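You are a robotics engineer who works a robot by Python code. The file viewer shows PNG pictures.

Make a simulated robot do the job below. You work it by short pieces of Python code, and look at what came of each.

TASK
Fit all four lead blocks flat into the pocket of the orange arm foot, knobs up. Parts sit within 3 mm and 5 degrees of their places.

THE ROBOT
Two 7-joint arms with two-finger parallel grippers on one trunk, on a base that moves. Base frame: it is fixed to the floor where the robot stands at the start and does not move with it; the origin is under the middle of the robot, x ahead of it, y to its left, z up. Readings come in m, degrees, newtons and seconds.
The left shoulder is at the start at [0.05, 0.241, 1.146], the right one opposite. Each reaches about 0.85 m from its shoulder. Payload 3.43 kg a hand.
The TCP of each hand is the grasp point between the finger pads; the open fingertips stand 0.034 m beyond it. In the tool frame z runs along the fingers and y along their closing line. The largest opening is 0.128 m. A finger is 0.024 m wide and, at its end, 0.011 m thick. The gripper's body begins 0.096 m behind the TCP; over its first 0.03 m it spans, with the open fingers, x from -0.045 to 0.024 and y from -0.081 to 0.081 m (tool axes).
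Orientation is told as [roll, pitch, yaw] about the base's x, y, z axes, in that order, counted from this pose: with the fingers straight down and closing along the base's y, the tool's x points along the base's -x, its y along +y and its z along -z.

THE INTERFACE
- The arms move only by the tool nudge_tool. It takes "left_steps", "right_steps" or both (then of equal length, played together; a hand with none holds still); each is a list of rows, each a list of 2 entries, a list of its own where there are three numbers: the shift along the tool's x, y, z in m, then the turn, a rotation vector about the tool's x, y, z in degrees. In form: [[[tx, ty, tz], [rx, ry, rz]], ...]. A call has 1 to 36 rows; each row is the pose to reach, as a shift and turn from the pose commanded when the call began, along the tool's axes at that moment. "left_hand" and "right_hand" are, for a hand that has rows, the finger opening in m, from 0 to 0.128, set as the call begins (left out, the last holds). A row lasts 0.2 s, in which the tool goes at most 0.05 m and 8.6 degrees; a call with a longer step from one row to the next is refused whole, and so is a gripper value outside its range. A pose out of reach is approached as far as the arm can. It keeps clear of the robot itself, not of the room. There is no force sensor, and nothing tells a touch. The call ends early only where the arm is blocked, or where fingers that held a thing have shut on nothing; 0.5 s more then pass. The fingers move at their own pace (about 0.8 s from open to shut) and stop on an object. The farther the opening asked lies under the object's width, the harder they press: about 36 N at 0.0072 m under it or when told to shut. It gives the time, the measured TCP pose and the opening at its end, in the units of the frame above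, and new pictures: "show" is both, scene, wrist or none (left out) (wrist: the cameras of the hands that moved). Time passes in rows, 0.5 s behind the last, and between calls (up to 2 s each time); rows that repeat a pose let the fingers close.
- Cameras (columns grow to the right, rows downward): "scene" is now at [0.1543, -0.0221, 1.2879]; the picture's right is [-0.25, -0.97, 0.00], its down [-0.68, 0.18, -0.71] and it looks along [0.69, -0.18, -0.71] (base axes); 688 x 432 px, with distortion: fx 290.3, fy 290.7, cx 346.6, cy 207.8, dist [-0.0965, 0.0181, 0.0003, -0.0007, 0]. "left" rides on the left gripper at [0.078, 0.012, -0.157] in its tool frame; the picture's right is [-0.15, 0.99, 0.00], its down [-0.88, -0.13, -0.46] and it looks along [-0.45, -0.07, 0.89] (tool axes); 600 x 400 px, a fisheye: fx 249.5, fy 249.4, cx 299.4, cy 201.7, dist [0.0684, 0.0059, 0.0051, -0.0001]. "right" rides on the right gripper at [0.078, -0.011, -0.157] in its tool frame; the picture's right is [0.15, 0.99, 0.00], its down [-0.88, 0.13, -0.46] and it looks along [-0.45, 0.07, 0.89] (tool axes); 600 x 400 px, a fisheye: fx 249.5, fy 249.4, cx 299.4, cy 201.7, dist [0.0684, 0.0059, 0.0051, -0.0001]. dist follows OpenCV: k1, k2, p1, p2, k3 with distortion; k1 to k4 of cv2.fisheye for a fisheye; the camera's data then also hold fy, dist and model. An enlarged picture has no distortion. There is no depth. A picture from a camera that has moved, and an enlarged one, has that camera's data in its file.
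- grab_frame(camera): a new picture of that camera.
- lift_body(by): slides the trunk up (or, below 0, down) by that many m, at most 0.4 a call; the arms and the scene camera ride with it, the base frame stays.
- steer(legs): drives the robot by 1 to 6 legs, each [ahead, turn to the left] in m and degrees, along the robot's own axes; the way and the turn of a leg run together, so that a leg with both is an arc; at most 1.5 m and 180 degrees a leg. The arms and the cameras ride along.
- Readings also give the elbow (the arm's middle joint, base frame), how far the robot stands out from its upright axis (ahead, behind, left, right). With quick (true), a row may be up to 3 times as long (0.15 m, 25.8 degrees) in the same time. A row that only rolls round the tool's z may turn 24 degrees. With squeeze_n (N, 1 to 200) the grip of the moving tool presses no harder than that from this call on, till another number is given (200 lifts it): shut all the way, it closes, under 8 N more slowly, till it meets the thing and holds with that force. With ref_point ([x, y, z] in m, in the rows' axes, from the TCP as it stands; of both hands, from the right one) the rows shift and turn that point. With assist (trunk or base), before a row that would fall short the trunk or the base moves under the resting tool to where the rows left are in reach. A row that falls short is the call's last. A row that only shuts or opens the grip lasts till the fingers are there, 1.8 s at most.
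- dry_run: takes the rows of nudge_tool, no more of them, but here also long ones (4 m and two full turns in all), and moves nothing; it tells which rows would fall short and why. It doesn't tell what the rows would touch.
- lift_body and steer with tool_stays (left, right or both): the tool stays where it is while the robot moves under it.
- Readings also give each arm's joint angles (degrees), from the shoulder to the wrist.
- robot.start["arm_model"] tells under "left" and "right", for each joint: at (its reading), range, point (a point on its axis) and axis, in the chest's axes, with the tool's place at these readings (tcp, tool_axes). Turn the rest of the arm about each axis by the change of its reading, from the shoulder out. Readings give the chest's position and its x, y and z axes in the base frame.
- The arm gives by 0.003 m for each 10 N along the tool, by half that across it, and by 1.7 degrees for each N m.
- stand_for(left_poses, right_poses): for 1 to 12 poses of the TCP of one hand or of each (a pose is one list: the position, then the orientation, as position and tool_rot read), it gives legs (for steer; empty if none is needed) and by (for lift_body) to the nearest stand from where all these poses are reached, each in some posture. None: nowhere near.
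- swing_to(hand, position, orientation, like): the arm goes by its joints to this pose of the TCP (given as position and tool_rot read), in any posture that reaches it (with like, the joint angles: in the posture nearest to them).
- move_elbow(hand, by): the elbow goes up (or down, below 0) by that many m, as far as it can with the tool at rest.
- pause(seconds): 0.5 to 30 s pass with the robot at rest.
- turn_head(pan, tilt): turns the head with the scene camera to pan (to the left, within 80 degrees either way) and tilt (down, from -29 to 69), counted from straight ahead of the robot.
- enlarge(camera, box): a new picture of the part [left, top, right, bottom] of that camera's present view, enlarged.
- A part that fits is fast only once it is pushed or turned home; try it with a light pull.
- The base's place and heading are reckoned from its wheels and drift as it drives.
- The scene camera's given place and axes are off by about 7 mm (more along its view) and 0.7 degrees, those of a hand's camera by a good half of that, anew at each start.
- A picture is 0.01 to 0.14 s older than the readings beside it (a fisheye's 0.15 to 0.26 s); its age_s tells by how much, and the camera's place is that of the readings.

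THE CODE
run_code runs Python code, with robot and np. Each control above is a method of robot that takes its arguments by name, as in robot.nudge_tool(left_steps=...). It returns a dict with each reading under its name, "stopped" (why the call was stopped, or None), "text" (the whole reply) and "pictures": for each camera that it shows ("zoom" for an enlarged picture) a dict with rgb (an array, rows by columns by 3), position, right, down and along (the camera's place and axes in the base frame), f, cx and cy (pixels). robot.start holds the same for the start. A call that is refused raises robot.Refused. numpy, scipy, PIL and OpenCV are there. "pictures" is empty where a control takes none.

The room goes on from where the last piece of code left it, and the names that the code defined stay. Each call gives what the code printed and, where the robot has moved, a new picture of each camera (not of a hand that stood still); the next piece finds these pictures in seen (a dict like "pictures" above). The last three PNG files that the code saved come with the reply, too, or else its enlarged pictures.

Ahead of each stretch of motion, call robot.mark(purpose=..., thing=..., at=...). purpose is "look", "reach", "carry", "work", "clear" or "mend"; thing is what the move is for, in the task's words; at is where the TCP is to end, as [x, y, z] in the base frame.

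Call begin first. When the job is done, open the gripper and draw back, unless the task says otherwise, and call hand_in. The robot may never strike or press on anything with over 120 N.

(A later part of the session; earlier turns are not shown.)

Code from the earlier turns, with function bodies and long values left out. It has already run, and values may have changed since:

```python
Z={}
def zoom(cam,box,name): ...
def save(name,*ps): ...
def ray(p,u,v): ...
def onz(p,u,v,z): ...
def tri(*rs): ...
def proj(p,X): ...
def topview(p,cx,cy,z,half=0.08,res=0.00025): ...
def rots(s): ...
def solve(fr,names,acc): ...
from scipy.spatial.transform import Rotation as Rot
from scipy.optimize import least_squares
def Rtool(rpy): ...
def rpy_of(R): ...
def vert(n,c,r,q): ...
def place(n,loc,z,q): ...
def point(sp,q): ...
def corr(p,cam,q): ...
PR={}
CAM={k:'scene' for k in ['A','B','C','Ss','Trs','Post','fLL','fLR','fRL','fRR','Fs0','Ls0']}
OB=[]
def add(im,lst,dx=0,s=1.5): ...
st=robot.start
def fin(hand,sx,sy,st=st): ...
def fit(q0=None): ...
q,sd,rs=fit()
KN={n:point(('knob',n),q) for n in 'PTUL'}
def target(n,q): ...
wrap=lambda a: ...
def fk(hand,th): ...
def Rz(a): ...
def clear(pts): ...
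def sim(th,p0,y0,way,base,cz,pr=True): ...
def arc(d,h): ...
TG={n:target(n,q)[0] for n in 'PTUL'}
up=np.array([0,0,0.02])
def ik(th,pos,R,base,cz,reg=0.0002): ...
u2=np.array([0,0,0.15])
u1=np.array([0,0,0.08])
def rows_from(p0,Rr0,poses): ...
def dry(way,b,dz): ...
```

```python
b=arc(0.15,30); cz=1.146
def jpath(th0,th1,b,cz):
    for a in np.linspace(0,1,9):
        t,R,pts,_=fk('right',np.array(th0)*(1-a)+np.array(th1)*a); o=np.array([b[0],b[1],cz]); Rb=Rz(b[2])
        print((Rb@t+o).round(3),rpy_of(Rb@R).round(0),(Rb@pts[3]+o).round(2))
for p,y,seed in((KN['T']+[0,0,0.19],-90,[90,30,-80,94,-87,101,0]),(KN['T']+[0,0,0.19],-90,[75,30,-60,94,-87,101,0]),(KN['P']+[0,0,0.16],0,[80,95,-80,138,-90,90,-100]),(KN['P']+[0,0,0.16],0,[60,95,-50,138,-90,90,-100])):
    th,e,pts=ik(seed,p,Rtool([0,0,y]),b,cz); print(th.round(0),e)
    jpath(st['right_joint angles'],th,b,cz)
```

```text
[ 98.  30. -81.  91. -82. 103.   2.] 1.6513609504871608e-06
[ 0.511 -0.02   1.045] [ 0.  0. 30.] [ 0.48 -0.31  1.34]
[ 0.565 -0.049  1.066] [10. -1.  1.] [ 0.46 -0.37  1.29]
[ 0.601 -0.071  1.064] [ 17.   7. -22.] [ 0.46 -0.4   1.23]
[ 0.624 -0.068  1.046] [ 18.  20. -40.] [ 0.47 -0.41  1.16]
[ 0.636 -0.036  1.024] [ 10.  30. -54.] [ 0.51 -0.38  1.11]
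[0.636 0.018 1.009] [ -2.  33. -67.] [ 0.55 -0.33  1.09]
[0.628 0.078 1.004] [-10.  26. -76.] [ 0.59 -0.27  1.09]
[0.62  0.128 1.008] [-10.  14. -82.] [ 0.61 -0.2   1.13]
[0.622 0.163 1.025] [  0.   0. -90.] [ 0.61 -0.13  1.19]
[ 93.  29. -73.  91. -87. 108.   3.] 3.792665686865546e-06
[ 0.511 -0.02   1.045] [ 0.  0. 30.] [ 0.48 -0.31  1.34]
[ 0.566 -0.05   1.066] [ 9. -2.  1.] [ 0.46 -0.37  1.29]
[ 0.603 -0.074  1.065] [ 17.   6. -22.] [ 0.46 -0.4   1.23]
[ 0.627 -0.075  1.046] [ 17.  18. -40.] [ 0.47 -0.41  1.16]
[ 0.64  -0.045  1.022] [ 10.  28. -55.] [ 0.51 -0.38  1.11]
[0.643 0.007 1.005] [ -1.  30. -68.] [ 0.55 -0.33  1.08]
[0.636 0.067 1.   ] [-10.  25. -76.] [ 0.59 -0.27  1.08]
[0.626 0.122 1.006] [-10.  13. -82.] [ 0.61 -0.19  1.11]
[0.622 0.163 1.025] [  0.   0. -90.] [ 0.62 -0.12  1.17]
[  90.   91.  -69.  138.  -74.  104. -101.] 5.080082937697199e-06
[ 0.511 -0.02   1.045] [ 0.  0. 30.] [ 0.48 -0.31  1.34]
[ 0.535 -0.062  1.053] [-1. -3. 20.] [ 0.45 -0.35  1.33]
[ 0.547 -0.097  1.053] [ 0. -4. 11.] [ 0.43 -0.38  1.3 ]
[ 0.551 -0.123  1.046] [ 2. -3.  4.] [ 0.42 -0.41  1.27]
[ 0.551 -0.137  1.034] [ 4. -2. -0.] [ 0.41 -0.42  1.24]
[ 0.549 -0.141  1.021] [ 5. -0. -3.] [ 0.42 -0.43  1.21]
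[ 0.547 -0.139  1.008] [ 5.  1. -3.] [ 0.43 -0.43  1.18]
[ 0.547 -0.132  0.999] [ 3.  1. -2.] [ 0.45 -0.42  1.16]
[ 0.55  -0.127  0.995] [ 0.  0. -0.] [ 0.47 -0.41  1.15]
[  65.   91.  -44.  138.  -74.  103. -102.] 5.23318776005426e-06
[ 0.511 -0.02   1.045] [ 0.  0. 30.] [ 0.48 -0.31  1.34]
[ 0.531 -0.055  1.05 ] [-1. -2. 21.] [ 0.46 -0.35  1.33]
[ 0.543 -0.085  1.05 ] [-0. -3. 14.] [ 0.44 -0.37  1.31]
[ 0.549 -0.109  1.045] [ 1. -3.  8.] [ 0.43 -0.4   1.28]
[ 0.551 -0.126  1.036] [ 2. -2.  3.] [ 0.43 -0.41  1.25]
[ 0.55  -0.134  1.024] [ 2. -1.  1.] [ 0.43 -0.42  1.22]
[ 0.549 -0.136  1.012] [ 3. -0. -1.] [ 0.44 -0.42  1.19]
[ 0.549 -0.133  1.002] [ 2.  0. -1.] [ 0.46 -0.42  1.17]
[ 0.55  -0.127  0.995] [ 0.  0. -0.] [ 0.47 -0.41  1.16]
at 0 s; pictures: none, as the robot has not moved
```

```python
robot.mark(purpose='reach',thing='T-shaped lead block',at=[0.622,0.163,0.855])
r=robot.steer(legs=[[0.15,30]]); print(r['text']); cur=r
```

```text
time_s: 2.2
left_position: [0.4219, 0.286, 1.0749]
left_tool_rot: [0.0, -0.1, 30.8]
left_finger_gap: 0.1277
left_joint angles: [109.3, 26.0, -80.5, 106.8, 112.3, -101.5, 84.6]
left_elbow: [0.234, 0.5094, 1.2451]
right_position: [0.5113, -0.0134, 1.0439]
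right_tool_rot: [0.1, 0.0, 30.7]
right_finger_gap: 0.1281
right_joint angles: [-14.3, 129.3, 37.2, 134.1, -50.3, 75.9, -123.0]
right_elbow: [0.4838, -0.3087, 1.3407]
trunk travel left (down, up): [-0.317, 0.084]
robot x, y, heading: [0.1397, 0.0398, 30.5]
stands out: [0.411, 0.28, 0.418, 0.543]
chest position: [0.1419, 0.0391, 1.146]
chest axes: [[0.859, 0.512, -0.0002], [-0.512, 0.859, -0.0002], [0.0001, 0.0003, 1.0]]
head pan, tilt: [-14.7, 44.9]
at 2 s; pictures: scene, right, left
```

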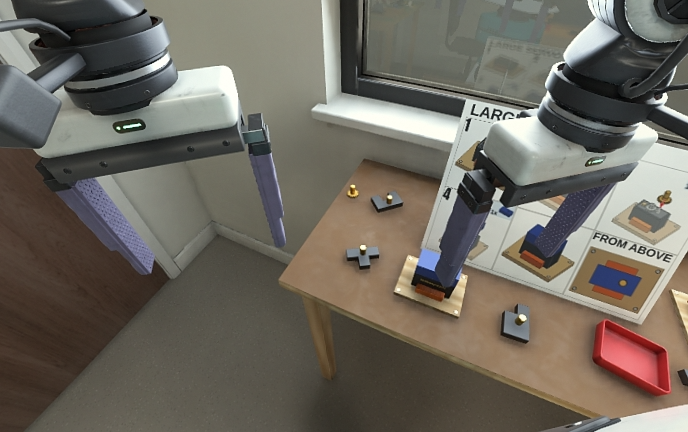

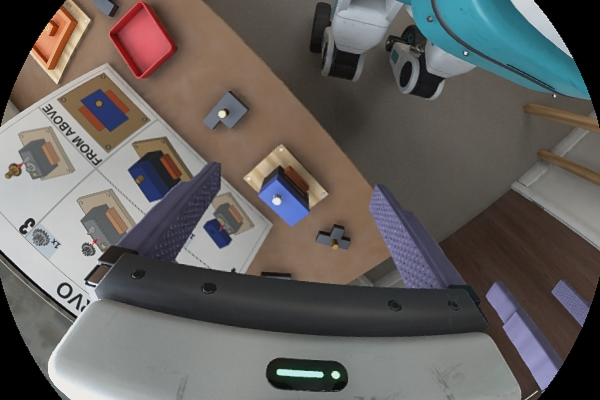

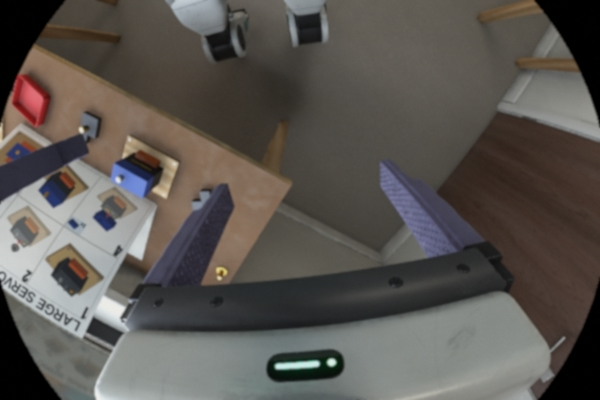

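```python
def zoomat(cam,X,half,name,pic=None):
    pic=pic or seen[cam]
    u,v=proj(corr(pic,cam,q),np.array(X))[0]; H,W=pic['rgb'].shape[:2]
    hx=half*(1.59 if cam=='scene' else 1)
    u=np.clip(u,hx,W-hx); v=np.clip(v,half,H-half)
    CAM[name]=cam
    return zoom(cam,[int(round(u-hx)),int(round(v-half)),int(round(u+hx)),int(round(v+half))],name)
OLD=set(Z)
dn=np.array([0,0,0.018])
a=zoomat('scene',KN['T']-dn,20,'T1s'); b_=zoomat('scene',KN['U']-dn,20,'U1s')
save('z1',a,b_)
c=zoomat('right',KN['T']-dn,28,'T1r'); d=zoomat('right',KN['P']-dn,34,'P1r')
save('z2',c,d)
e=zoomat('scene',KN['P']-dn,27,'P1s'); f=zoom('right',[20,0,125,105],'F1r'); CAM['F1r']='right'
save('z3',e,f)
```

```text
at 2 s; pictures: z1.png, z2.png, z3.png
```

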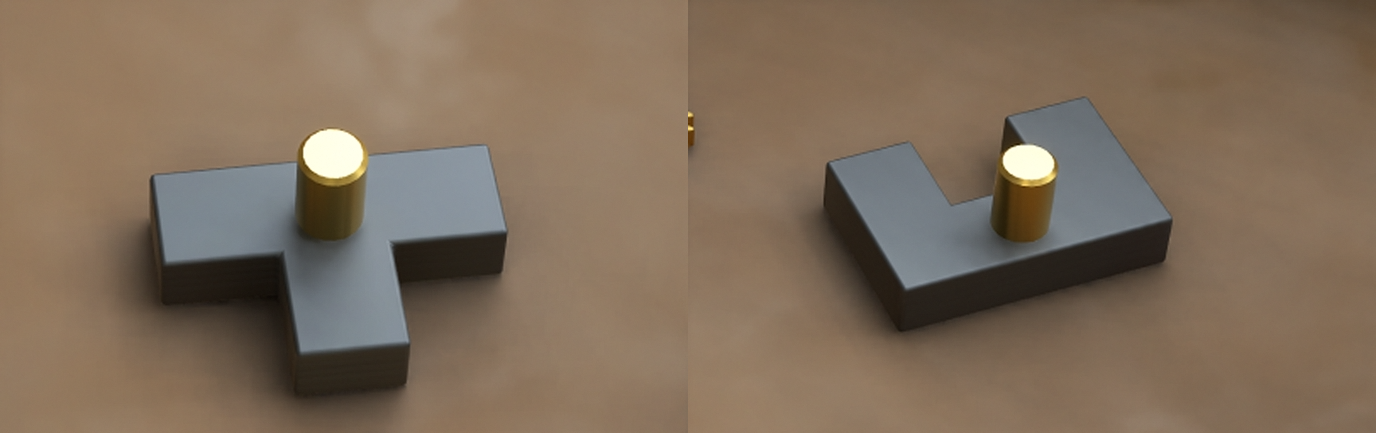

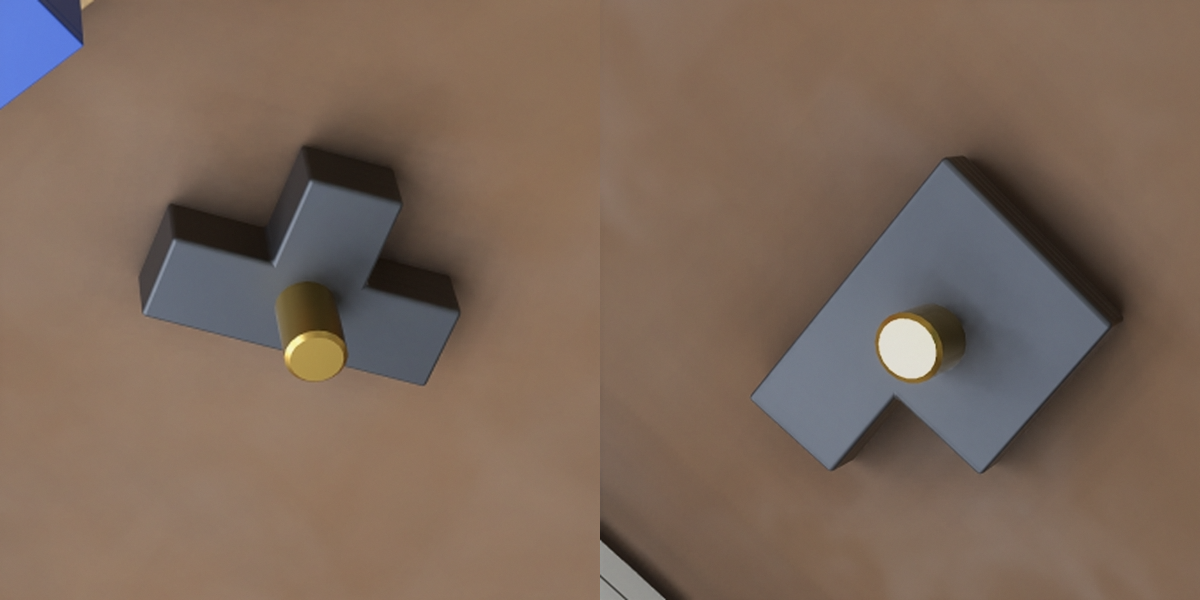

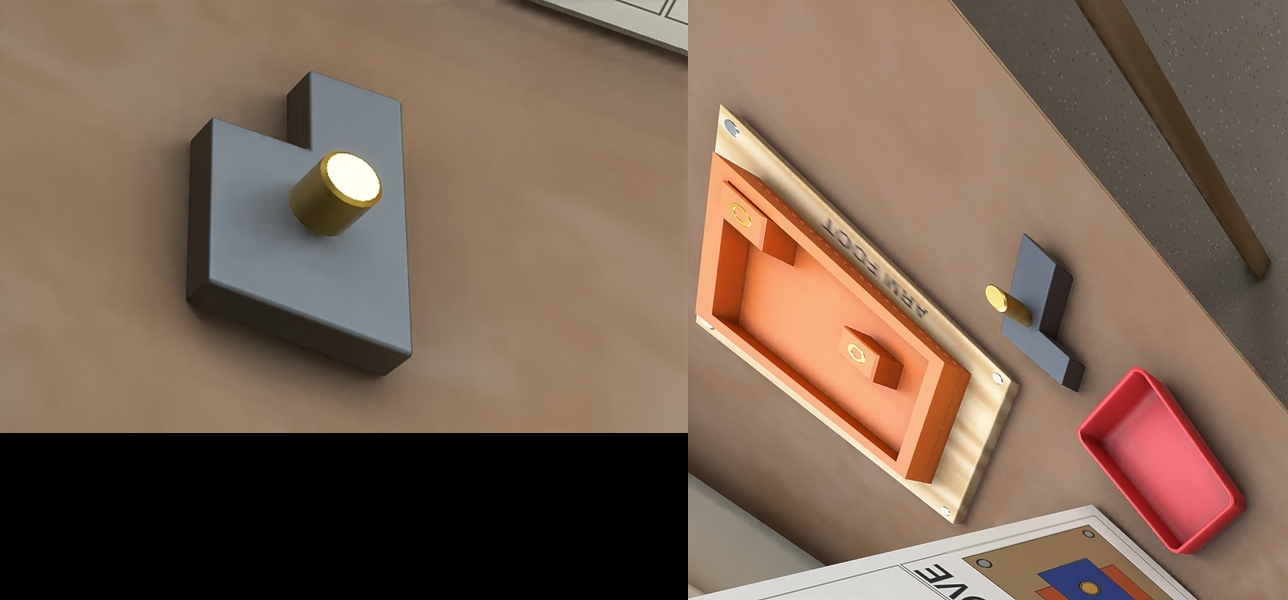

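```python
SHOT={}
def shot(ims,name,st_=0.0004,sr=0.06):
    for im in ims: SHOT[im]=name
    for i in range(3): PR[name+'t%d'%i]=(0,st_); PR[name+'r%d'%i]=(0,sr)
for cam in('scene','left','right'): shot([k for k in OLD if CAM[k]==cam],'_0'+cam)
shot(['T1s','U1s','P1s'],'_1s'); shot(['T1r','P1r','F1r'],'_1r')
PR.update(dx=(0,0.01),dy=(0,0.01),da=(0,1))
def camq(im,q,own=False,drift=True):
    c=corr(Z[im],CAM[im],q)
    if own: return c
    if im in SHOT and SHOT[im]+'t0' in q: c=corr(c,SHOT[im],q)
    if im in OLD and drift:
        R=Rz(q['da']); c['position']=R@c['position']+[q['dx'],q['dy'],0]
        for k in('right','down','along'): c[k]=R@c[k]
    return c
class Rec(dict):
    def __getitem__(s,k): s.used.add(k); return dict.__getitem__(s,k)
def fit(q0=None,show=''):
    names=list(PR); idx={n:i for i,n in enumerate(names)}; mu=np.array([PR[n][0] for n in names]); sg=np.array([PR[n][1] for n in names])
    ims=sorted({o[0] for o in OB}); G={im:[o for o in OB if o[0]==im] for im in ims}
    def rim(im,q):
        c=camq(im,q); out=[]
        for _,sp,u,v,s in G[im]:
            cc=camq(im,q,own=CAM[im]!='scene',drift=False) if sp[0]=='fin' else c
            out.append((proj(cc,point(sp,q))[0]-[u,v])/s)
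        return np.concatenate(out)
    def res(x):
        q=dict(zip(names,x)); return np.concatenate([rim(im,q) for im in ims]+[(x-mu)/sg])
    def jac(x):
        Js=[]
        for im in ims:
            q=Rec(zip(names,x)); q.used=set(); r0=rim(im,q); J=np.zeros((len(r0),len(x))); qq=dict(q)
            for n in list(q.used):
                qq[n]+=1e-6; J[:,idx[n]]=(rim(im,qq)-r0)/1e-6; qq[n]-=1e-6
            Js.append(J)
        return np.vstack(Js+[np.diag(1/sg)])
    x0=np.array([(q0 or {}).get(n,PR[n][0]) for n in names],float)
    s=least_squares(res,x0,jac,x_scale='jac',loss='soft_l1',f_scale=1.5,max_nfev=40)
    C=np.linalg.inv(s.jac.T@s.jac); q=dict(zip(names,s.x)); sd=dict(zip(names,np.sqrt(np.diag(C))))
    rs=s.fun[:2*len(OB)].reshape(-1,2); print('rms',rs.std().round(2),s.nfev)
    for o,r_ in zip([o for im in ims for o in G[im]],rs):
        if np.abs(r_).max()>2.2: print('out',o[0],o[1][0],o[2:4],r_.round(1))
    import re
    print(' | '.join('%s %.4f~%.4f'%(n,q[n],sd[n]) for n in names if n[0]!='_' and re.match(show,n)))
    return q
OB=[o for o in OB if not(o[0]=='Lr' and o[2]==530)]
add('T1s',[(('knob','T'),333,154),(('top','T',0,2),153,175),(('top','T',0,1),164,265),(('top','T',1,1),283,252),(('top','T',1,0),299,353),(('top','T',2,0),409,343),(('top','T',2,1),391,242),(('top','T',3,1),507,231),(('top','T',3,2),488,144),(('bot','T',1,0),297,393),(('bot','T',2,0),406,383),(('bot','T',3,1),502,272),(('bot','T',0,1),163,305)])
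add('U1s',[(('knob','U'),1028,161),(('top','U',0,2),828,161),(('top','U',0,0),905,291),(('top','U',3,0),1173,217),(('top','U',3,2),1087,96),(('top','U',2,2),1006,117),(('top','U',1,2),910,141),(('top','U',1,1),951,205),(('bot','U',0,0),900,333),(('bot','U',3,0),1165,260)],688)
add('T1r',[(('knob','T'),315,358),(('top','T',0,2),425,385),(('top','T',0,1),460,311),(('top','T',1,1),365,287),(('top','T',1,0),401,203),(('top','T',2,0),311,179),(('top','T',2,1),274,264),(('top','T',3,1),175,238),(('top','T',3,2),143,315),(('bot','T',1,0),394,169),(('bot','T',2,0),304,145),(('bot','T',3,1),170,203)])
add('P1r',[(('knob','P'),907,348),(('top','P',0,2),981,474),(('top','P',0,0),1110,325),(('top','P',2,0),946,157),(('top','P',2,3),750,397),(('top','P',1,3),831,471),(('top','P',1,2),894,394)],600)
add('P1s',[(('knob','P'),353,177),(('top','P',0,2),213,118),(('top','P',0,0),210,279),(('top','P',2,0),412,356),(('top','P',2,3),402,102),(('top','P',1,3),310,71),(('top','P',1,2),312,150),(('bot','P',0,0),186,301),(('bot','P',2,0),382,377)])
add('F1r',[(('out',0,0),943,363),(('out',1,0),713,152),(('out',1,1),696,314),(('out',0,1),905,478),(('in',0,1),897,462),(('in',1,1),712,316),(('boss',1,1),856,353),(('boss',4,0),741,215),(('screw','s4'),998,379),(('screw','s5'),732,128),(('screw','s6'),945,511),(('knob','L'),996,298),(('top','L',2,0),1024,233)],688)
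q=fit(q)
a=zoom('scene',[400,80,520,270],'Post1'); CAM['Post1']='scene'
b_=zoom('left',[70,170,190,340],'Post1l'); CAM['Post1l']='left'
save('z1',a,b_)
```

```text
rms 0.57 16
out Lr screw (439, 299) [0.4 3.2]
scenet0 -0.0020~0.0008 | scener0 -0.7903~0.1178 | scenet1 -0.0036~0.0010 | scener1 0.0597~0.1002 | scenet2 0.0028~0.0010 | scener2 0.4546~0.0818 | leftt0 -0.0051~0.0005 | leftr0 -0.3478~0.1438 | leftt1 -0.0027~0.0008 | leftr1 -0.1640~0.0994 | leftt2 -0.0023~0.0011 | leftr2 0.5112~0.0910 | rightt0 0.0021~0.0005 | rightr0 0.1081~0.1008 | rightt1 -0.0022~0.0007 | rightr1 -0.1356~0.1173 | rightt2 0.0006~0.0011 | rightr2 0.1366~0.0948 | p 0.0219~0.0001 | g 0.0009~0.0001 | zt 0.8015~0.0016 | h 0.0131~0.0001 | k 0.0178~0.0004 | e 0.0002~0.0003 | w 0.0081~0.0003 | zr 0.8248~0.0019 | zf 0.8152~0.0021 | zb 0.8285~0.0019 | zs 0.8090~0.0018 | fw 0.0118~0.0001 | fx -0.0001~0.0005 | fy 0.0006~0.0003 | fz 0.0340~0.0007 | Px 0.5256~0.0009 | Py -0.0977~0.0006 | Pa -7.1636~0.1677 | Pkc 0.0242~0.0002 | Pkr 0.0287~0.0003 | Tx 0.5822~0.0011 | Ty 0.1846~0.0008 | Ta 21.9550~0.1646 | Tkc 0.0329~0.0002 | Tkr 0.0308~0.0004 | Ux 0.7491~0.0016 | Uy 0.1600~0.0009 | Ua 35.5572~0.2262 | Ukc 0.0330~0.0004 | Ukr 0.0117~0.0006 | Lx 0.4670~0.0011 | Ly -0.3853~0.0013 | La -3.2526~0.3477 | Lkc 0.0330~0.0007 | Lkr 0.0437~0.0006 | Fx 0.5780~0.0015 | Fy -0.4610~0.0021 | Fa -9.3098~0.2047 | s1x 0.5643~0.0013 | s1y 0.0844~0.0008 | s2x 0.5471~0.0012 | s2y -0.0201~0.0007 | s3x 0.6218~0.0014 | s3y -0.0325~0.0008 | s4x 0.5598~0.0015 | s4y -0.4343~0.0017 | s5x 0.5359~0.0016 | s5y -0.5877~0.0023 | s6x 0.6882~0.0018 | s6y -0.4551~0.0020 | tcx 0.5271~0.0013 | tcy 0.3082~0.0013 | dx -0.0003~0.0009 | dy 0.0020~0.0010 | da 0.0022~0.0844
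at 2 s; pictures: z1.png
```

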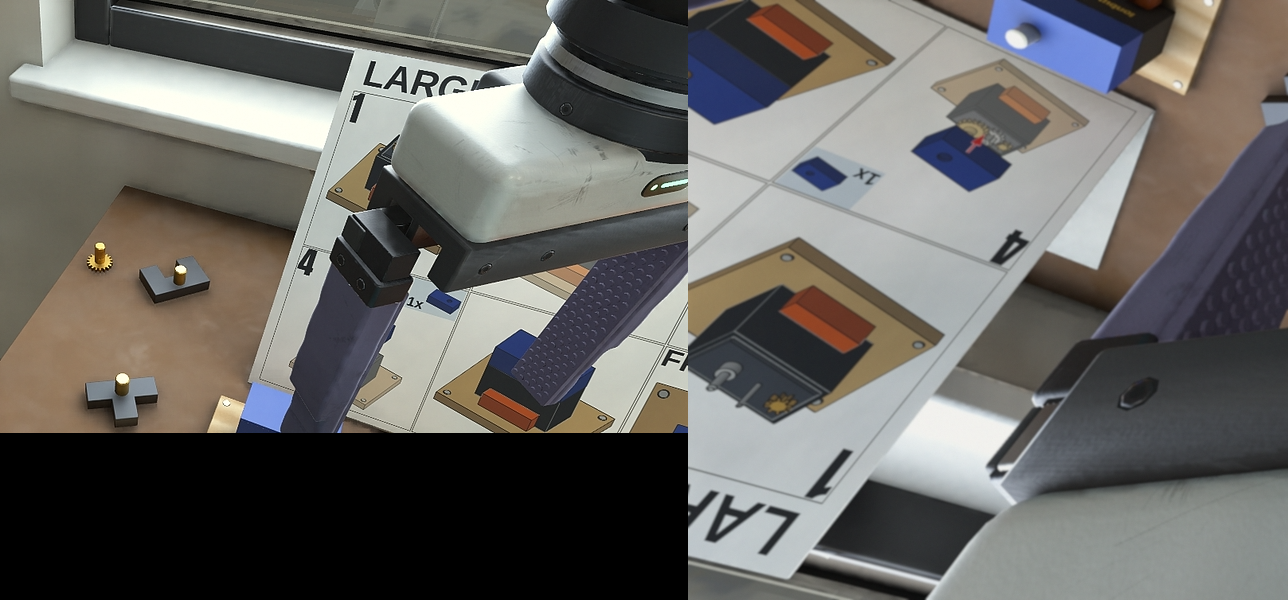

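```python
print('poster TL',tri(ray(camq('Post1',q),354,50),ray(camq('Post1l',q),789-688,577),ray(camq('Post',q),77,51)))
print('poster BL',tri(ray(camq('Post1',q),249,382),ray(camq('Post1l',q),1153-688,108)))
print('servo shaft',tri(ray(camq('Post1l',q),1016-688,39),ray(camq('Sl',q),227,428),ray(corr(seen['right'],'right',q),276,201)))
print('gear',onz(camq('Post1',q),100,263,0.805))
KN={n:point(('knob',n),q) for n in 'PTUL'}; print(KN)
b=(cur['chest position'][0],cur['chest position'][1],30.8)
for z in(0.98,1.0):
    th,e,pts=ik([90,30,-80,94,-87,101,10],[0.623,0.1655,z],Rtool([0,0,-105]),b,cz); print(th.round(0),e)
    jpath(cur['right_joint angles'],th,b,cz)
print('knob dia',np.linalg.norm(onz(camq('P1r',q),275,346,0.831)-onz(camq('P1r',q),343,346,0.831)))
```

```text
poster TL (array([0.821 , 0.0305, 1.0624]), [0.0004, 0.0002, 0.0003])
poster BL (array([0.6715, 0.0536, 0.8031]), [0.0009, 0.0009])
servo shaft (array([0.5907, 0.0114, 0.8854]), [0.0003, 0.0006, 0.0003])
gear [0.7925 0.2307 0.805 ]
{'P': array([ 0.551 , -0.1253,  0.8323]), 'T': array([0.6231, 0.1655, 0.8323]), 'U': array([0.7778, 0.1399, 0.8323]), 'L': array([ 0.5088, -0.4207,  0.8323])}
[ 92.  32. -80.  94. -87. 101.  18.] 9.72381724886366e-07
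[ 0.511 -0.014  1.045] [ 0. -0. 31.] [ 0.48 -0.31  1.34]
[ 0.565 -0.043  1.061] [ 9. -1.  0.] [ 0.47 -0.37  1.29]
[ 0.602 -0.065  1.056] [ 16.   7. -25.] [ 0.46 -0.4   1.23]
[ 0.625 -0.064  1.033] [ 15.  20. -45.] [ 0.48 -0.4   1.17]
[ 0.637 -0.034  1.005] [  5.  29. -63.] [ 0.51 -0.38  1.11]
[0.637 0.018 0.983] [ -7.  29. -79.] [ 0.55 -0.33  1.08]
[0.629 0.077 0.972] [-15.  22. -89.] [ 0.58 -0.27  1.08]
[0.62  0.129 0.97 ] [-13.  10. -96.] [ 0.61 -0.2   1.11]
[0.623 0.166 0.98 ] [  -0.   -0. -105.] [ 0.62 -0.13  1.16]
[ 95.  32. -81.  93. -85. 102.  18.] 1.116246386679116e-06
[ 0.511 -0.014  1.045] [ 0. -0. 31.] [ 0.48 -0.31  1.34]
[ 0.565 -0.043  1.063] [ 9. -1.  0.] [ 0.47 -0.37  1.29]
[ 0.601 -0.065  1.059] [ 16.   7. -25.] [ 0.46 -0.4   1.23]
[ 0.624 -0.063  1.039] [ 15.  20. -45.] [ 0.48 -0.4   1.17]
[ 0.636 -0.032  1.014] [  5.  30. -63.] [ 0.51 -0.38  1.11]
[0.636 0.02  0.995] [ -8.  30. -78.] [ 0.55 -0.33  1.09]
[0.628 0.079 0.986] [-15.  22. -88.] [ 0.59 -0.27  1.09]
[0.62  0.13  0.987] [-13.  10. -95.] [ 0.61 -0.2   1.12]
[0.623 0.166 1.   ] [  -0.    0. -105.] [ 0.62 -0.13  1.17]
knob dia 0.013147489764832343
at 2 s; pictures: none, as the robot has not moved
```

```python
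robot.mark(purpose='reach',thing='T-shaped lead block',at=[0.623,0.1655,0.853])
r=robot.swing_to(hand='right',position=[0.623,0.1655,0.98],orientation=[0,0,-105],like=[92,32,-84,94,-87,99,18]); print(r['text']); cur=r
```

```text
time_s: 6.5
left_position: [0.4219, 0.286, 1.0753]
left_tool_rot: [0.0, -0.1, 30.8]
left_finger_gap: 0.1277
left_joint angles: [109.5, 25.9, -80.4, 106.6, 112.5, -101.7, 84.5]
left_elbow: [0.2348, 0.5124, 1.2422]
right_position: [0.6239, 0.165, 0.9797]
right_tool_rot: [-0.1, 0.2, -105.1]
right_finger_gap: 0.1281
right_joint angles: [93.5, 32.3, -81.7, 93.7, -86.3, 99.8, 17.9]
right_elbow: [0.6204, -0.1307, 1.1622]
trunk travel left (down, up): [-0.317, 0.084]
robot x, y, heading: [0.14, 0.0399, 30.5]
stands out: [0.548, 0.28, 0.418, 0.455]
chest position: [0.1421, 0.0395, 1.1442]
chest axes: [[0.8588, 0.5123, 0.0], [-0.5123, 0.8588, 0.0], [-0.0001, 0.0, 1.0]]
head pan, tilt: [-14.7, 44.9]
at 6 s; pictures: scene, right
```

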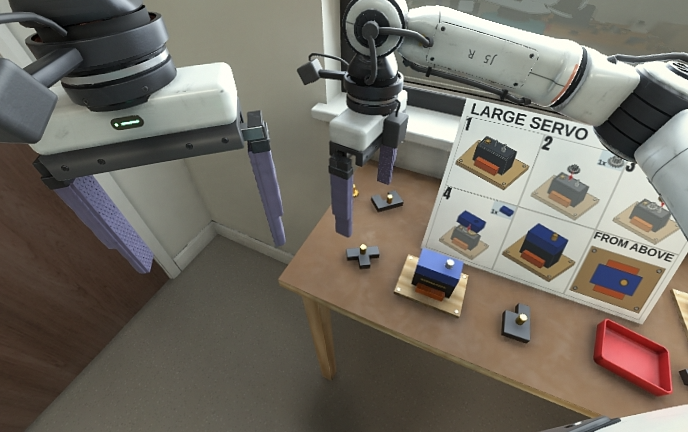

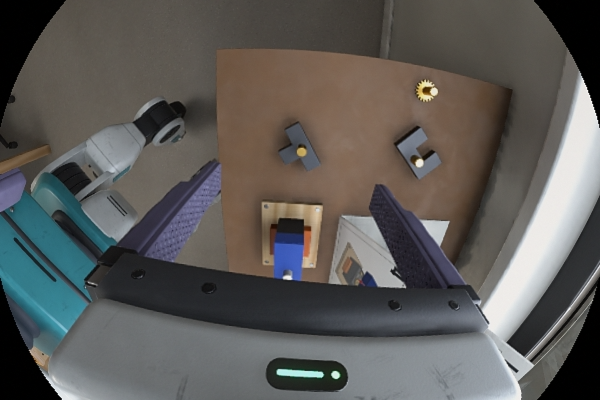

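```python
c=zoomat('right',KN['T']-dn,36,'T2r'); d=zoomat('right',KN['U']-dn,36,'U2r')
save('z1',c,d)
e=zoom('right',[250,192,334,276],'S2r'); CAM['S2r']='right'
f=zoom('scene',[320,160,420,250],'f2s'); CAM['f2s']='scene'
save('z2',e,f)
```

```text
at 6 s; pictures: z1.png, z2.png
```

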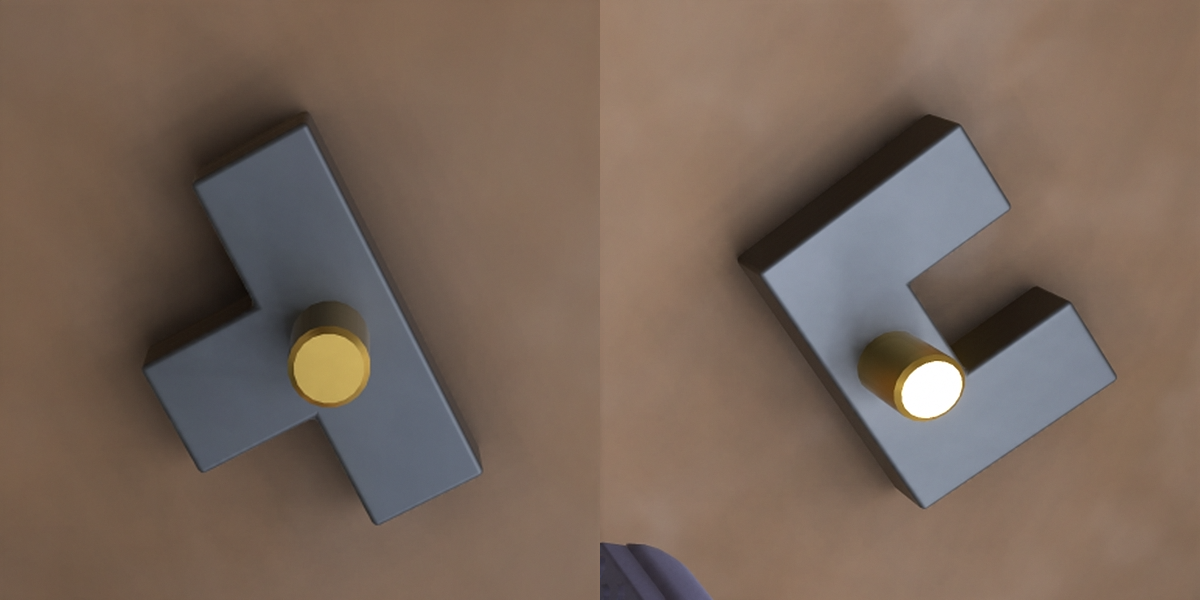

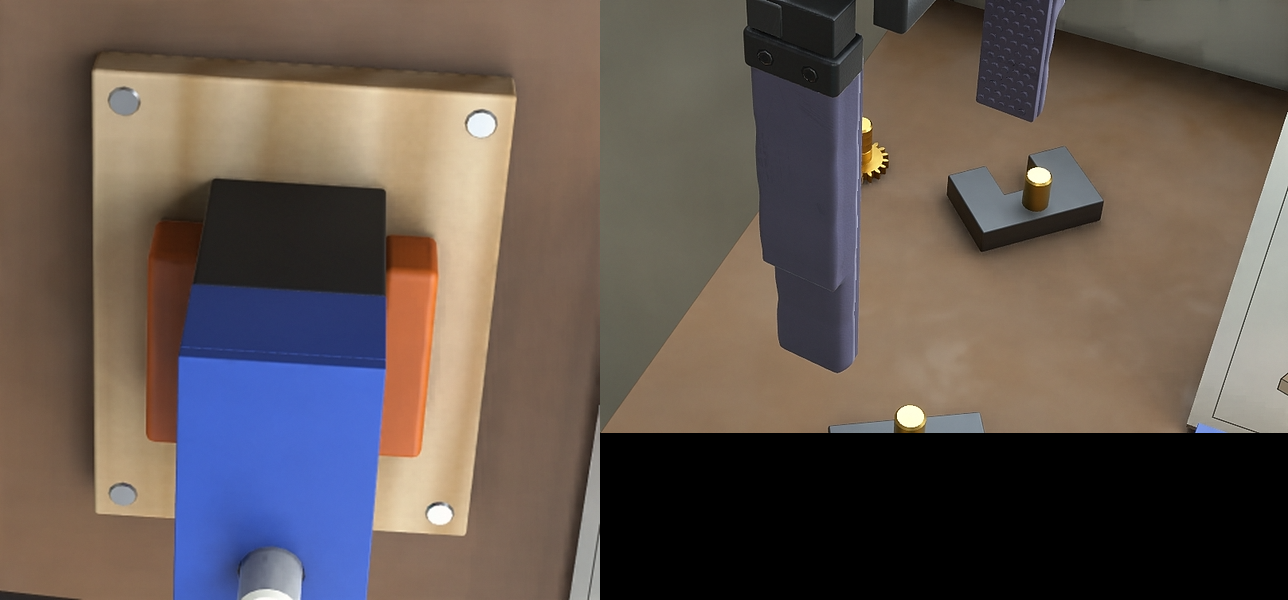

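```python
shot(['T2r','U2r','S2r'],'_2r'); shot(['f2s'],'_2s')
add('T2r',[(('knob','T'),329,368),(('top','T',0,2),306,125),(('top','T',0,1),193,186),(('top','T',1,1),258,308),(('top','T',1,0),143,369),(('top','T',2,0),201,473),(('top','T',2,1),317,414),(('top','T',3,1),376,526),(('top','T',3,2),483,471)])
add('U2r',[(('knob','U'),931,389),(('top','U',0,2),960,124),(('top','U',0,0),762,275),(('top','U',3,0),923,509),(('top','U',3,2),1118,377),(('top','U',2,2),1071,303),(('top','U',1,2),1012,208),(('top','U',1,1),908,285),(('bot','U',0,0),737,259),(('bot','U',0,2),928,113),(('bot','U',2,2),1036,286)],600)
add('S2r',[(('screw','s1'),124,101),(('screw','s2'),122,494),(('screw','s3'),440,514)])
add('f2s',[(('knob','U'),1038,175),(('knob','T'),910,416),(fin('right',1,1,cur),976,101),(fin('right',-1,1,cur),1032,122)],600,2)
q=fit(q,'right|scene|z|p|g|h|k|T|U|f')
KN={n:point(('knob',n),q) for n in 'PTUL'}; print(KN)
CMD={'p':np.array([0.623,0.1655,0.98]),'y':-105.}
def rows_for(path):
    Rr=Rtool([0,0,CMD['y']])
    return [[[float(x) for x in Rr.T@(np.array(p)-CMD['p'])],[0.,0.,float(-(y-CMD['y']))]] for p,y in path]
def go(path,**kw):
    global cur
    r=robot.nudge_tool(right_steps=rows_for(path),**kw); cur=r
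    CMD['p']=np.array(path[-1][0],float); CMD['y']=float(path[-1][1])
    print('stopped',r['stopped'],'t',r['time_s'],'cmd',CMD['p'],round(CMD['y'],2),'meas',r['right_position'],r['right_tool_rot'],'gap',r['right_finger_gap'],r['right_joint angles'])
    return r
def line(p1,y1,n,p0=None,y0=None):
    p0=CMD['p'] if p0 is None else np.array(p0); y0=CMD['y'] if y0 is None else y0
    s=np.linspace(0,1,n+1)[1:]; s=s*s*(3-2*s)
    return [(p0+(np.array(p1)-p0)*a,y0+(y1-y0)*a) for a in s]
go(line([KN['T'][0],KN['T'][1],0.885],-105,6),right_hand=0.03)
```

```text
rms 0.59 18
out Lr screw (439, 299) [1.1 3.7]
scenet0 -0.0029~0.0008 | scener0 -0.7202~0.0775 | scenet1 -0.0032~0.0008 | scener1 0.2434~0.0956 | scenet2 0.0031~0.0010 | scener2 0.5031~0.0802 | rightt0 0.0025~0.0004 | rightr0 0.1425~0.0895 | rightt1 -0.0023~0.0006 | rightr1 -0.2846~0.0965 | rightt2 0.0006~0.0010 | rightr2 0.1213~0.0945 | p 0.0219~0.0001 | g 0.0009~0.0000 | zt 0.8011~0.0013 | h 0.0131~0.0001 | k 0.0180~0.0003 | zr 0.8251~0.0017 | zf 0.8155~0.0019 | zb 0.8287~0.0017 | zs 0.8109~0.0014 | fw 0.0117~0.0001 | fx -0.0000~0.0004 | fy 0.0006~0.0003 | fz 0.0339~0.0007 | Tx 0.5834~0.0007 | Ty 0.1835~0.0006 | Ta 21.8121~0.1509 | Tkc 0.0328~0.0002 | Tkr 0.0307~0.0002 | Ux 0.7506~0.0010 | Uy 0.1584~0.0006 | Ua 35.3614~0.1722 | Ukc 0.0327~0.0003 | Ukr 0.0111~0.0003
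{'P': array([ 0.5512, -0.1264,  0.8322]), 'T': array([0.6241, 0.1645, 0.8322]), 'U': array([0.7786, 0.1381, 0.8322]), 'L': array([ 0.5081, -0.4226,  0.8322])}
stopped None t 7.9 cmd [0.6241 0.1645 0.885 ] -105.0 meas [0.6246, 0.1642, 0.885] [-0.1, -0.3, -105.0] gap 0.03 [84.4, 33.2, -86.5, 95.1, -94.5, 91.0, 17.5]
at 8 s; pictures: scene, right
```

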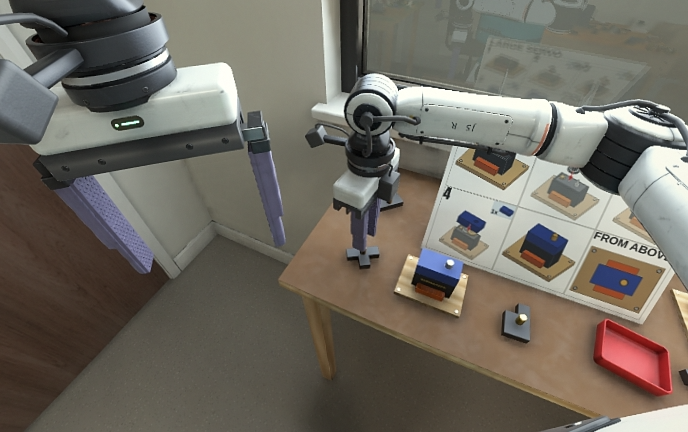

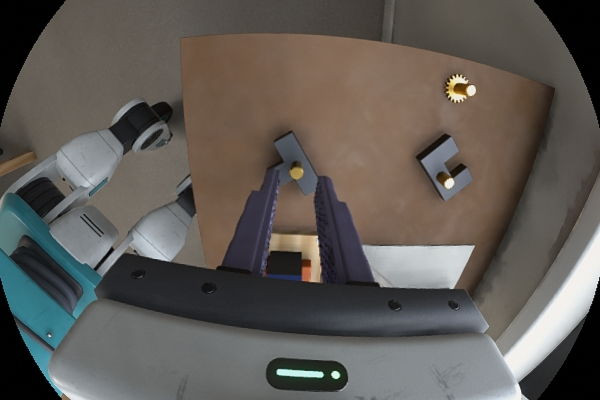

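```python
c=zoomat('right',KN['T']-dn,44,'T3r'); d=zoomat('right',KN['U']-dn,44,'U3r')
save('z1',c,d)
e=zoomat('scene',KN['T'],22,'T3s'); save('z2',e)
```

```text
at 8 s; pictures: z1.png, z2.png
```

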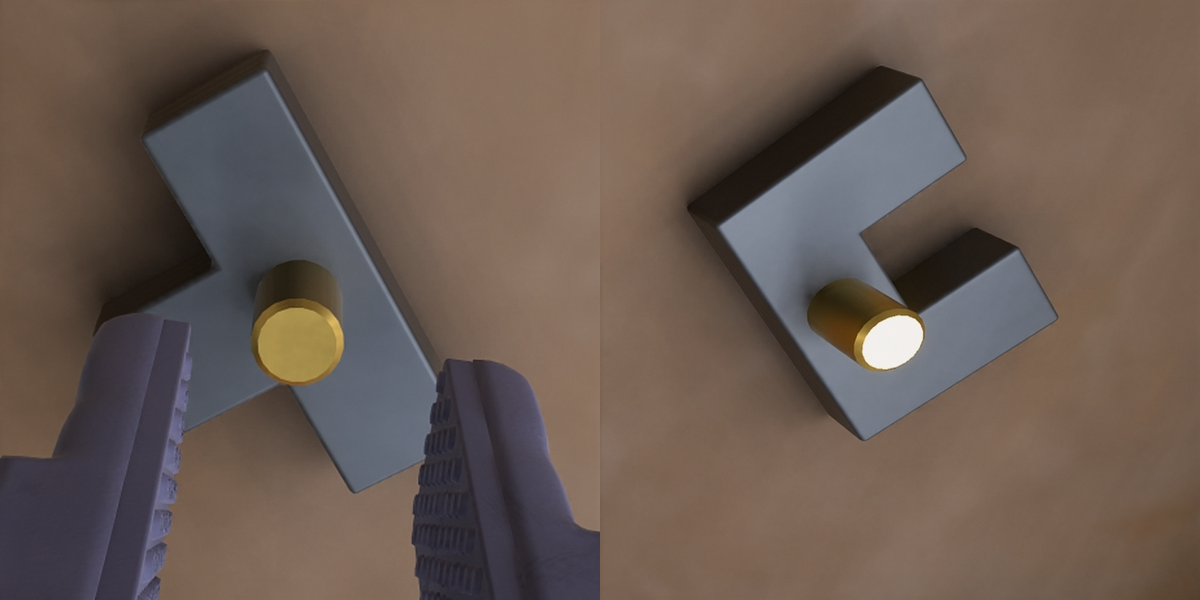

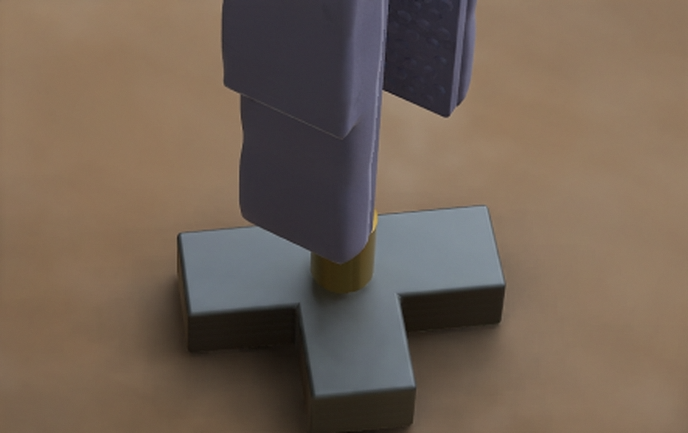

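```python
shot(['T3r','U3r'],'_3r'); shot(['T3s'],'_3s')
add('T3r',[(('knob','T'),297,344),(('top','T',0,2),265,67),(('top','T',0,1),141,139),(('top','T',1,1),219,267),(('top','T',2,1),287,384),(('top','T',3,1),354,494)])
add('T3r',[(fin('right',1,-1,cur),190,322),(fin('right',1,1,cur),444,359)],0,2)
add('U3r',[(('knob','U'),892,342),(('top','U',0,2),921,79),(('top','U',0,0),718,226),(('top','U',3,0),863,442),(('top','U',3,2),1059,318),(('top','U',2,2),1018,248),(('top','U',1,2),968,158),(('top','U',1,1),860,234),(('bot','U',0,0),686,208),(('bot','U',0,2),881,65),(('bot','U',2,2),975,227)],600)
add('T3s',[(('top','T',0,2),179,233),(('top','T',0,1),190,315),(('top','T',1,1),299,303),(('top','T',1,0),314,396),(('top','T',2,0),415,387),(('top','T',2,1),399,294),(('top','T',3,1),506,283),(('top','T',3,2),487,205),(fin('right',-1,1,cur),447,118)])
OB=[o for o in OB if not(o[0]=='Lr' and o[2]==439)]
q=fit(q,'right|scene|z|p|g|h|k|T|U|f')
KN={n:point(('knob',n),q) for n in 'PTUL'}; print(KN)
print({k:round(v,4) for k,v in q.items() if k[:3] in('_2r','_3r')})
print('knob by this shot', onz(camq('T3r',q,own=True),297,344,KN['T'][2]))
```

```text
rms 0.8 11
out Lr screw (106, 229) [2.4 0.4]
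out T3r top (287, 384) [-0.8 -2.4]
out T3r fin (190, 322) [-0.7 -7.1]
out T3r fin (444, 359) [-0.7 -8.4]
out rfR fin (419, 152) [1.6 3.7]
scenet0 -0.0028~0.0007 | scener0 -0.8288~0.0765 | scenet1 -0.0038~0.0008 | scener1 0.1910~0.0886 | scenet2 0.0026~0.0009 | scener2 0.5288~0.0781 | rightt0 0.0019~0.0004 | rightr0 0.1514~0.0885 | rightt1 -0.0028~0.0006 | rightr1 -0.1889~0.0899 | rightt2 0.0002~0.0009 | rightr2 0.1860~0.0921 | p 0.0220~0.0001 | g 0.0009~0.0000 | zt 0.7993~0.0010 | h 0.0132~0.0001 | k 0.0181~0.0002 | zr 0.8233~0.0015 | zf 0.8136~0.0016 | zb 0.8269~0.0015 | zs 0.8092~0.0010 | fw 0.0115~0.0002 | fx -0.0001~0.0003 | fy 0.0006~0.0002 | fz 0.0340~0.0007 | Tx 0.5833~0.0004 | Ty 0.1843~0.0004 | Ta 21.8267~0.1299 | Tkc 0.0329~0.0002 | Tkr 0.0307~0.0002 | Ux 0.7508~0.0006 | Uy 0.1592~0.0004 | Ua 35.2930~0.1450 | Ukc 0.0328~0.0002 | Ukr 0.0110~0.0002
{'P': array([ 0.5511, -0.1268,  0.8306]), 'T': array([0.624 , 0.1652, 0.8306]), 'U': array([0.7787, 0.1388, 0.8306]), 'L': array([ 0.5079, -0.4238,  0.8306])}
{'_2rt0': np.float64(-0.0007), '_2rr0': np.float64(0.3301), '_2rt1': np.float64(-0.0023), '_2rr1': np.float64(-0.1423), '_2rt2': np.float64(0.0008), '_2rr2': np.float64(-1.1835), '_3rt0': np.float64(0.0002), '_3rr0': np.float64(-0.0354), '_3rt1': np.float64(0.0004), '_3rr1': np.float64(0.0916), '_3rt2': np.float64(-0.005), '_3rr2': np.float64(0.0234)}
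knob by this shot [0.6235 0.1653 0.8306]
at 8 s; pictures: none, as the robot has not moved
```

```python
def nrm(im,u,v): p=Z[im]; return np.array([(u-p['cx'])/p['f'],(v-p['cy'])/p['f']])
for im,u,v in(('rfR',419,152),('T3r',190,322),('T3r',444,359),('rfL',199,154)): print(nrm(im,u,v))
for im in('rfR','rfL','T2r','U2r','S2r','T3r','U3r'): print(im,{a:b for a,b in Z[im].items() if a!='rgb'})
print({a:b for a,b in seen['right'].items() if a!='rgb'})
R=Rtool(cur['right_tool_rot']); p=Z['T3r']; print(R.T@(p['position']-cur['right_position']),R.T@p['right'],R.T@p['along'])
R=Rtool(st['right_tool_rot']); p=Z['rfR']; print(R.T@(p['position']-st['right_position']),R.T@p['right'],R.T@p['along'])
a=zoom('right',[240,100,480,260],'w3'); CAM['w3']='right'; b_=zoom('right',[265,140,335,210],'w3b'); CAM['w3b']='right'; save('z1',a,b_)
for im,u,v in(('T3r',190,322),('T3r',444,359),('T3r',297,344),('U3r',292,342)):
    n=nrm(im,u,v); print(n*a['f']+[a['cx'],a['cy']], n*b_['f']+[b_['cx']+600,b_['cy']])
print({k:round(float(v),4) for k,v in q.items() if k[:1]=='_'})
```

```text
[-0.3245 -0.1614]
[-0.0768 -0.1272]
[ 0.0778 -0.1047]
[ 0.3146 -0.0723]
rfR {'position': array([ 0.2108, -0.2461,  1.2014]), 'right': array([-0.1464,  0.9893,  0.0024]), 'down': array([0.8804, 0.1291, 0.4563]), 'along': array([ 0.451 ,  0.069 , -0.8898]), 'f': 2191.7, 'cx': 1130.1, 'cy': 505.7, 'age_s': 0.235}
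rfL {'position': array([ 0.2108, -0.2461,  1.2014]), 'right': array([-0.1464,  0.9893,  0.0024]), 'down': array([0.8804, 0.1291, 0.4563]), 'along': array([ 0.451 ,  0.069 , -0.8898]), 'f': 2238.3, 'cx': -505.1, 'cy': 315.8, 'age_s': 0.235}
T2r {'position': array([0.6328, 0.2429, 1.1349]), 'right': array([ 0.9931, -0.1175, -0.0025]), 'down': array([-0.1035, -0.8843,  0.4554]), 'along': array([-0.0558, -0.4519, -0.8904]), 'f': 1966.8, 'cx': 311.5, 'cy': 763.1, 'age_s': 0.26}
U2r {'position': array([0.6328, 0.2429, 1.1349]), 'right': array([ 0.9931, -0.1175, -0.0025]), 'down': array([-0.1035, -0.8843,  0.4554]), 'along': array([-0.0558, -0.4519, -0.8904]), 'f': 1642.4, 'cx': -517.6, 'cy': 661.4, 'age_s': 0.26}
S2r {'position': array([0.6328, 0.2429, 1.1349]), 'right': array([ 0.9931, -0.1175, -0.0025]), 'down': array([-0.1035, -0.8843,  0.4554]), 'along': array([-0.0558, -0.4519, -0.8904]), 'f': 1725.3, 'cx': 353.5, 'cy': 67.8, 'age_s': 0.26}
T3r {'position': array([0.6344, 0.2411, 1.0421]), 'right': array([ 0.9933, -0.1162, -0.0029]), 'down': array([-0.102 , -0.8832,  0.4578]), 'along': array([-0.0557, -0.4543, -0.8891]), 'f': 1642.4, 'cx': 316.2, 'cy': 530.9, 'age_s': 0.251}
U3r {'position': array([0.6344, 0.2411, 1.0421]), 'right': array([ 0.9933, -0.1162, -0.0029]), 'down': array([-0.102 , -0.8832,  0.4578]), 'along': array([-0.0557, -0.4543, -0.8891]), 'f': 1220.7, 'cx': -521.4, 'cy': 441.4, 'age_s': 0.251}
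{'position': array([0.6344, 0.2411, 1.0421]), 'right': array([ 0.9933, -0.1162, -0.0029]), 'down': array([-0.102 , -0.8832,  0.4578]), 'along': array([-0.0557, -0.4543, -0.8891]), 'f': 249.5, 'cx': 299.4, 'cy': 201.7, 'fy': 249.4, 'dist': array([ 0.0684,  0.0059,  0.0051, -0.0001]), 'model': 'fisheye', 'age_s': 0.251}
[ 0.076  -0.0107 -0.1575] [0.1449 0.9895 0.0004] [-0.4486  0.0653  0.8913]
[ 0.0793 -0.0122 -0.1567] [ 0.1464  0.9893 -0.0007] [-0.451   0.0674  0.8899]
[ 92.529 291.608] [734.015  262.9856]
[173.9841 303.4735] [1057.8248  310.1547]
[126.8428 298.6632] [870.423  291.0321]
[483.9607 315.7115] [2290.0806  358.8046]
{'_0scenet0': -0.0, '_0scener0': -0.0009, '_0scenet1': -0.0001, '_0scener1': 0.0068, '_0scenet2': -0.0002, '_0scener2': -0.0118, '_0leftt0': 0.0002, '_0leftr0': -0.01, '_0leftt1': -0.0001, '_0leftr1': 0.0147, '_0leftt2': 0.0, '_0leftr2': 0.0115, '_0rightt0': -0.0002, '_0rightr0': -0.0565, '_0rightt1': 0.0003, '_0rightr1': -0.0207, '_0rightt2': 0.0002, '_0rightr2': 0.0152, '_1st0': 0.0, '_1sr0': 0.0049, '_1st1': 0.0, '_1sr1': -0.0029, '_1st2': 0.0002, '_1sr2': 0.0122, '_1rt0': -0.0002, '_1rr0': -0.0036, '_1rt1': 0.0001, '_1rr1': -0.0552, '_1rt2': -0.0001, '_1rr2': 0.0793, '_2rt0': -0.0007, '_2rr0': 0.3301, '_2rt1': -0.0023, '_2rr1': -0.1423, '_2rt2': 0.0008, '_2rr2': -1.1835, '_2st0': 0.0, '_2sr0': -0.0115, '_2st1': 0.0, '_2sr1': 0.0098, '_2st2': -0.0, '_2sr2': 0.0018, '_3rt0': 0.0002, '_3rr0': -0.0354, '_3rt1': 0.0004, '_3rr1': 0.0916, '_3rt2': -0.005, '_3rr2': 0.0234, '_3st0': -0.0, '_3sr0': -0.0006, '_3st1': 0.0, '_3sr1': -0.0111, '_3st2': 0.0, '_3sr2': 0.0041}
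at 8 s; pictures: z1.png
```

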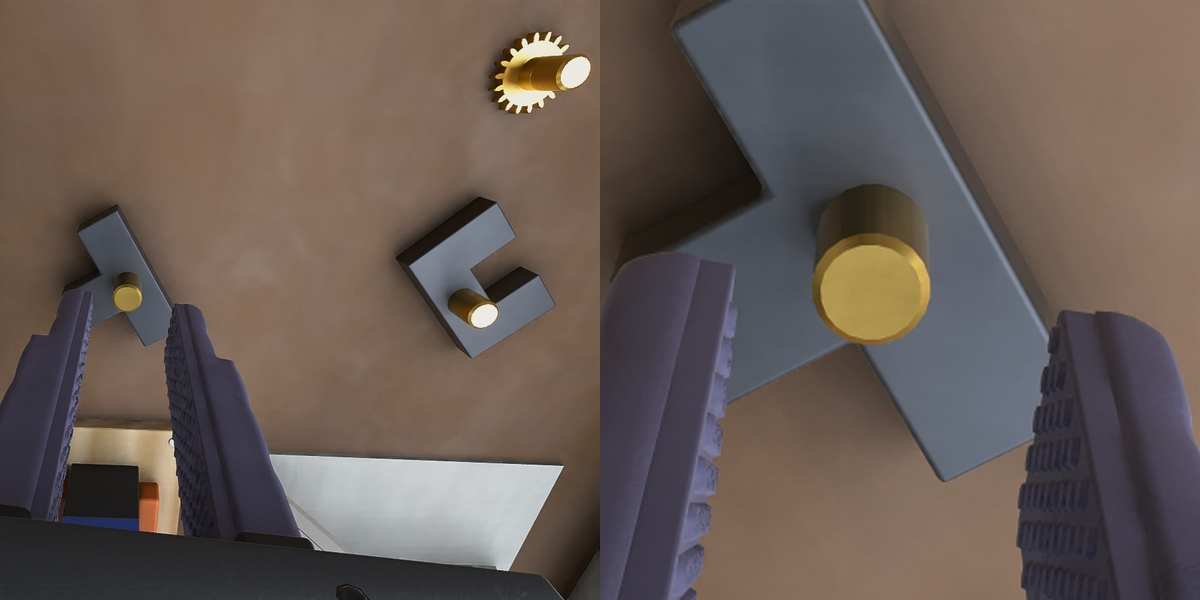

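```python
r=robot.grab_frame(camera='right'); print(r['text'],{a:b for a,b in r['pictures']['right'].items() if a in('position','along','age_s')})
cur=robot.pause(seconds=0.5); print(cur['time_s'],cur['right_position'],cur['right_tool_rot'])
c=zoomat('right',KN['T']-dn,44,'T4r'); d=zoomat('right',KN['U']-dn,44,'U4r')
save('z1',c,d)
e=zoomat('scene',KN['T'],22,'T4s'); save('z2',e)
for im in('T4r','U4r'): print(im,{a:b for a,b in Z[im].items() if a!='rgb'})
R=Rtool(cur['right_tool_rot']); p=Z['T4r']; print(R.T@(p['position']-cur['right_position']),R.T@p['right'],R.T@p['along'])
```

```text
taken {'position': array([0.6344, 0.2411, 1.0421]), 'along': array([-0.0557, -0.4543, -0.8891]), 'age_s': 0.251}
8.4 [0.6246, 0.1642, 0.8848] [-0.1, -0.3, -105.0]
T4r {'position': array([0.6343, 0.241 , 1.0421]), 'right': array([ 0.9932, -0.1163, -0.0022]), 'down': array([-0.1026, -0.8835,  0.457 ]), 'along': array([-0.0551, -0.4537, -0.8894]), 'f': 1642.4, 'cx': 316.2, 'cy': 537.9, 'age_s': 0.23}
U4r {'position': array([0.6343, 0.241 , 1.0421]), 'right': array([ 0.9932, -0.1163, -0.0022]), 'down': array([-0.1026, -0.8835,  0.457 ]), 'along': array([-0.0551, -0.4537, -0.8894]), 'f': 1223.0, 'cx': -516.6, 'cy': 447.2, 'age_s': 0.23}
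[ 0.0759 -0.0108 -0.1577] [ 0.1447  0.9895 -0.0003] [-0.4478  0.0658  0.8916]
at 8 s; pictures: scene, z1.png, z2.png
```

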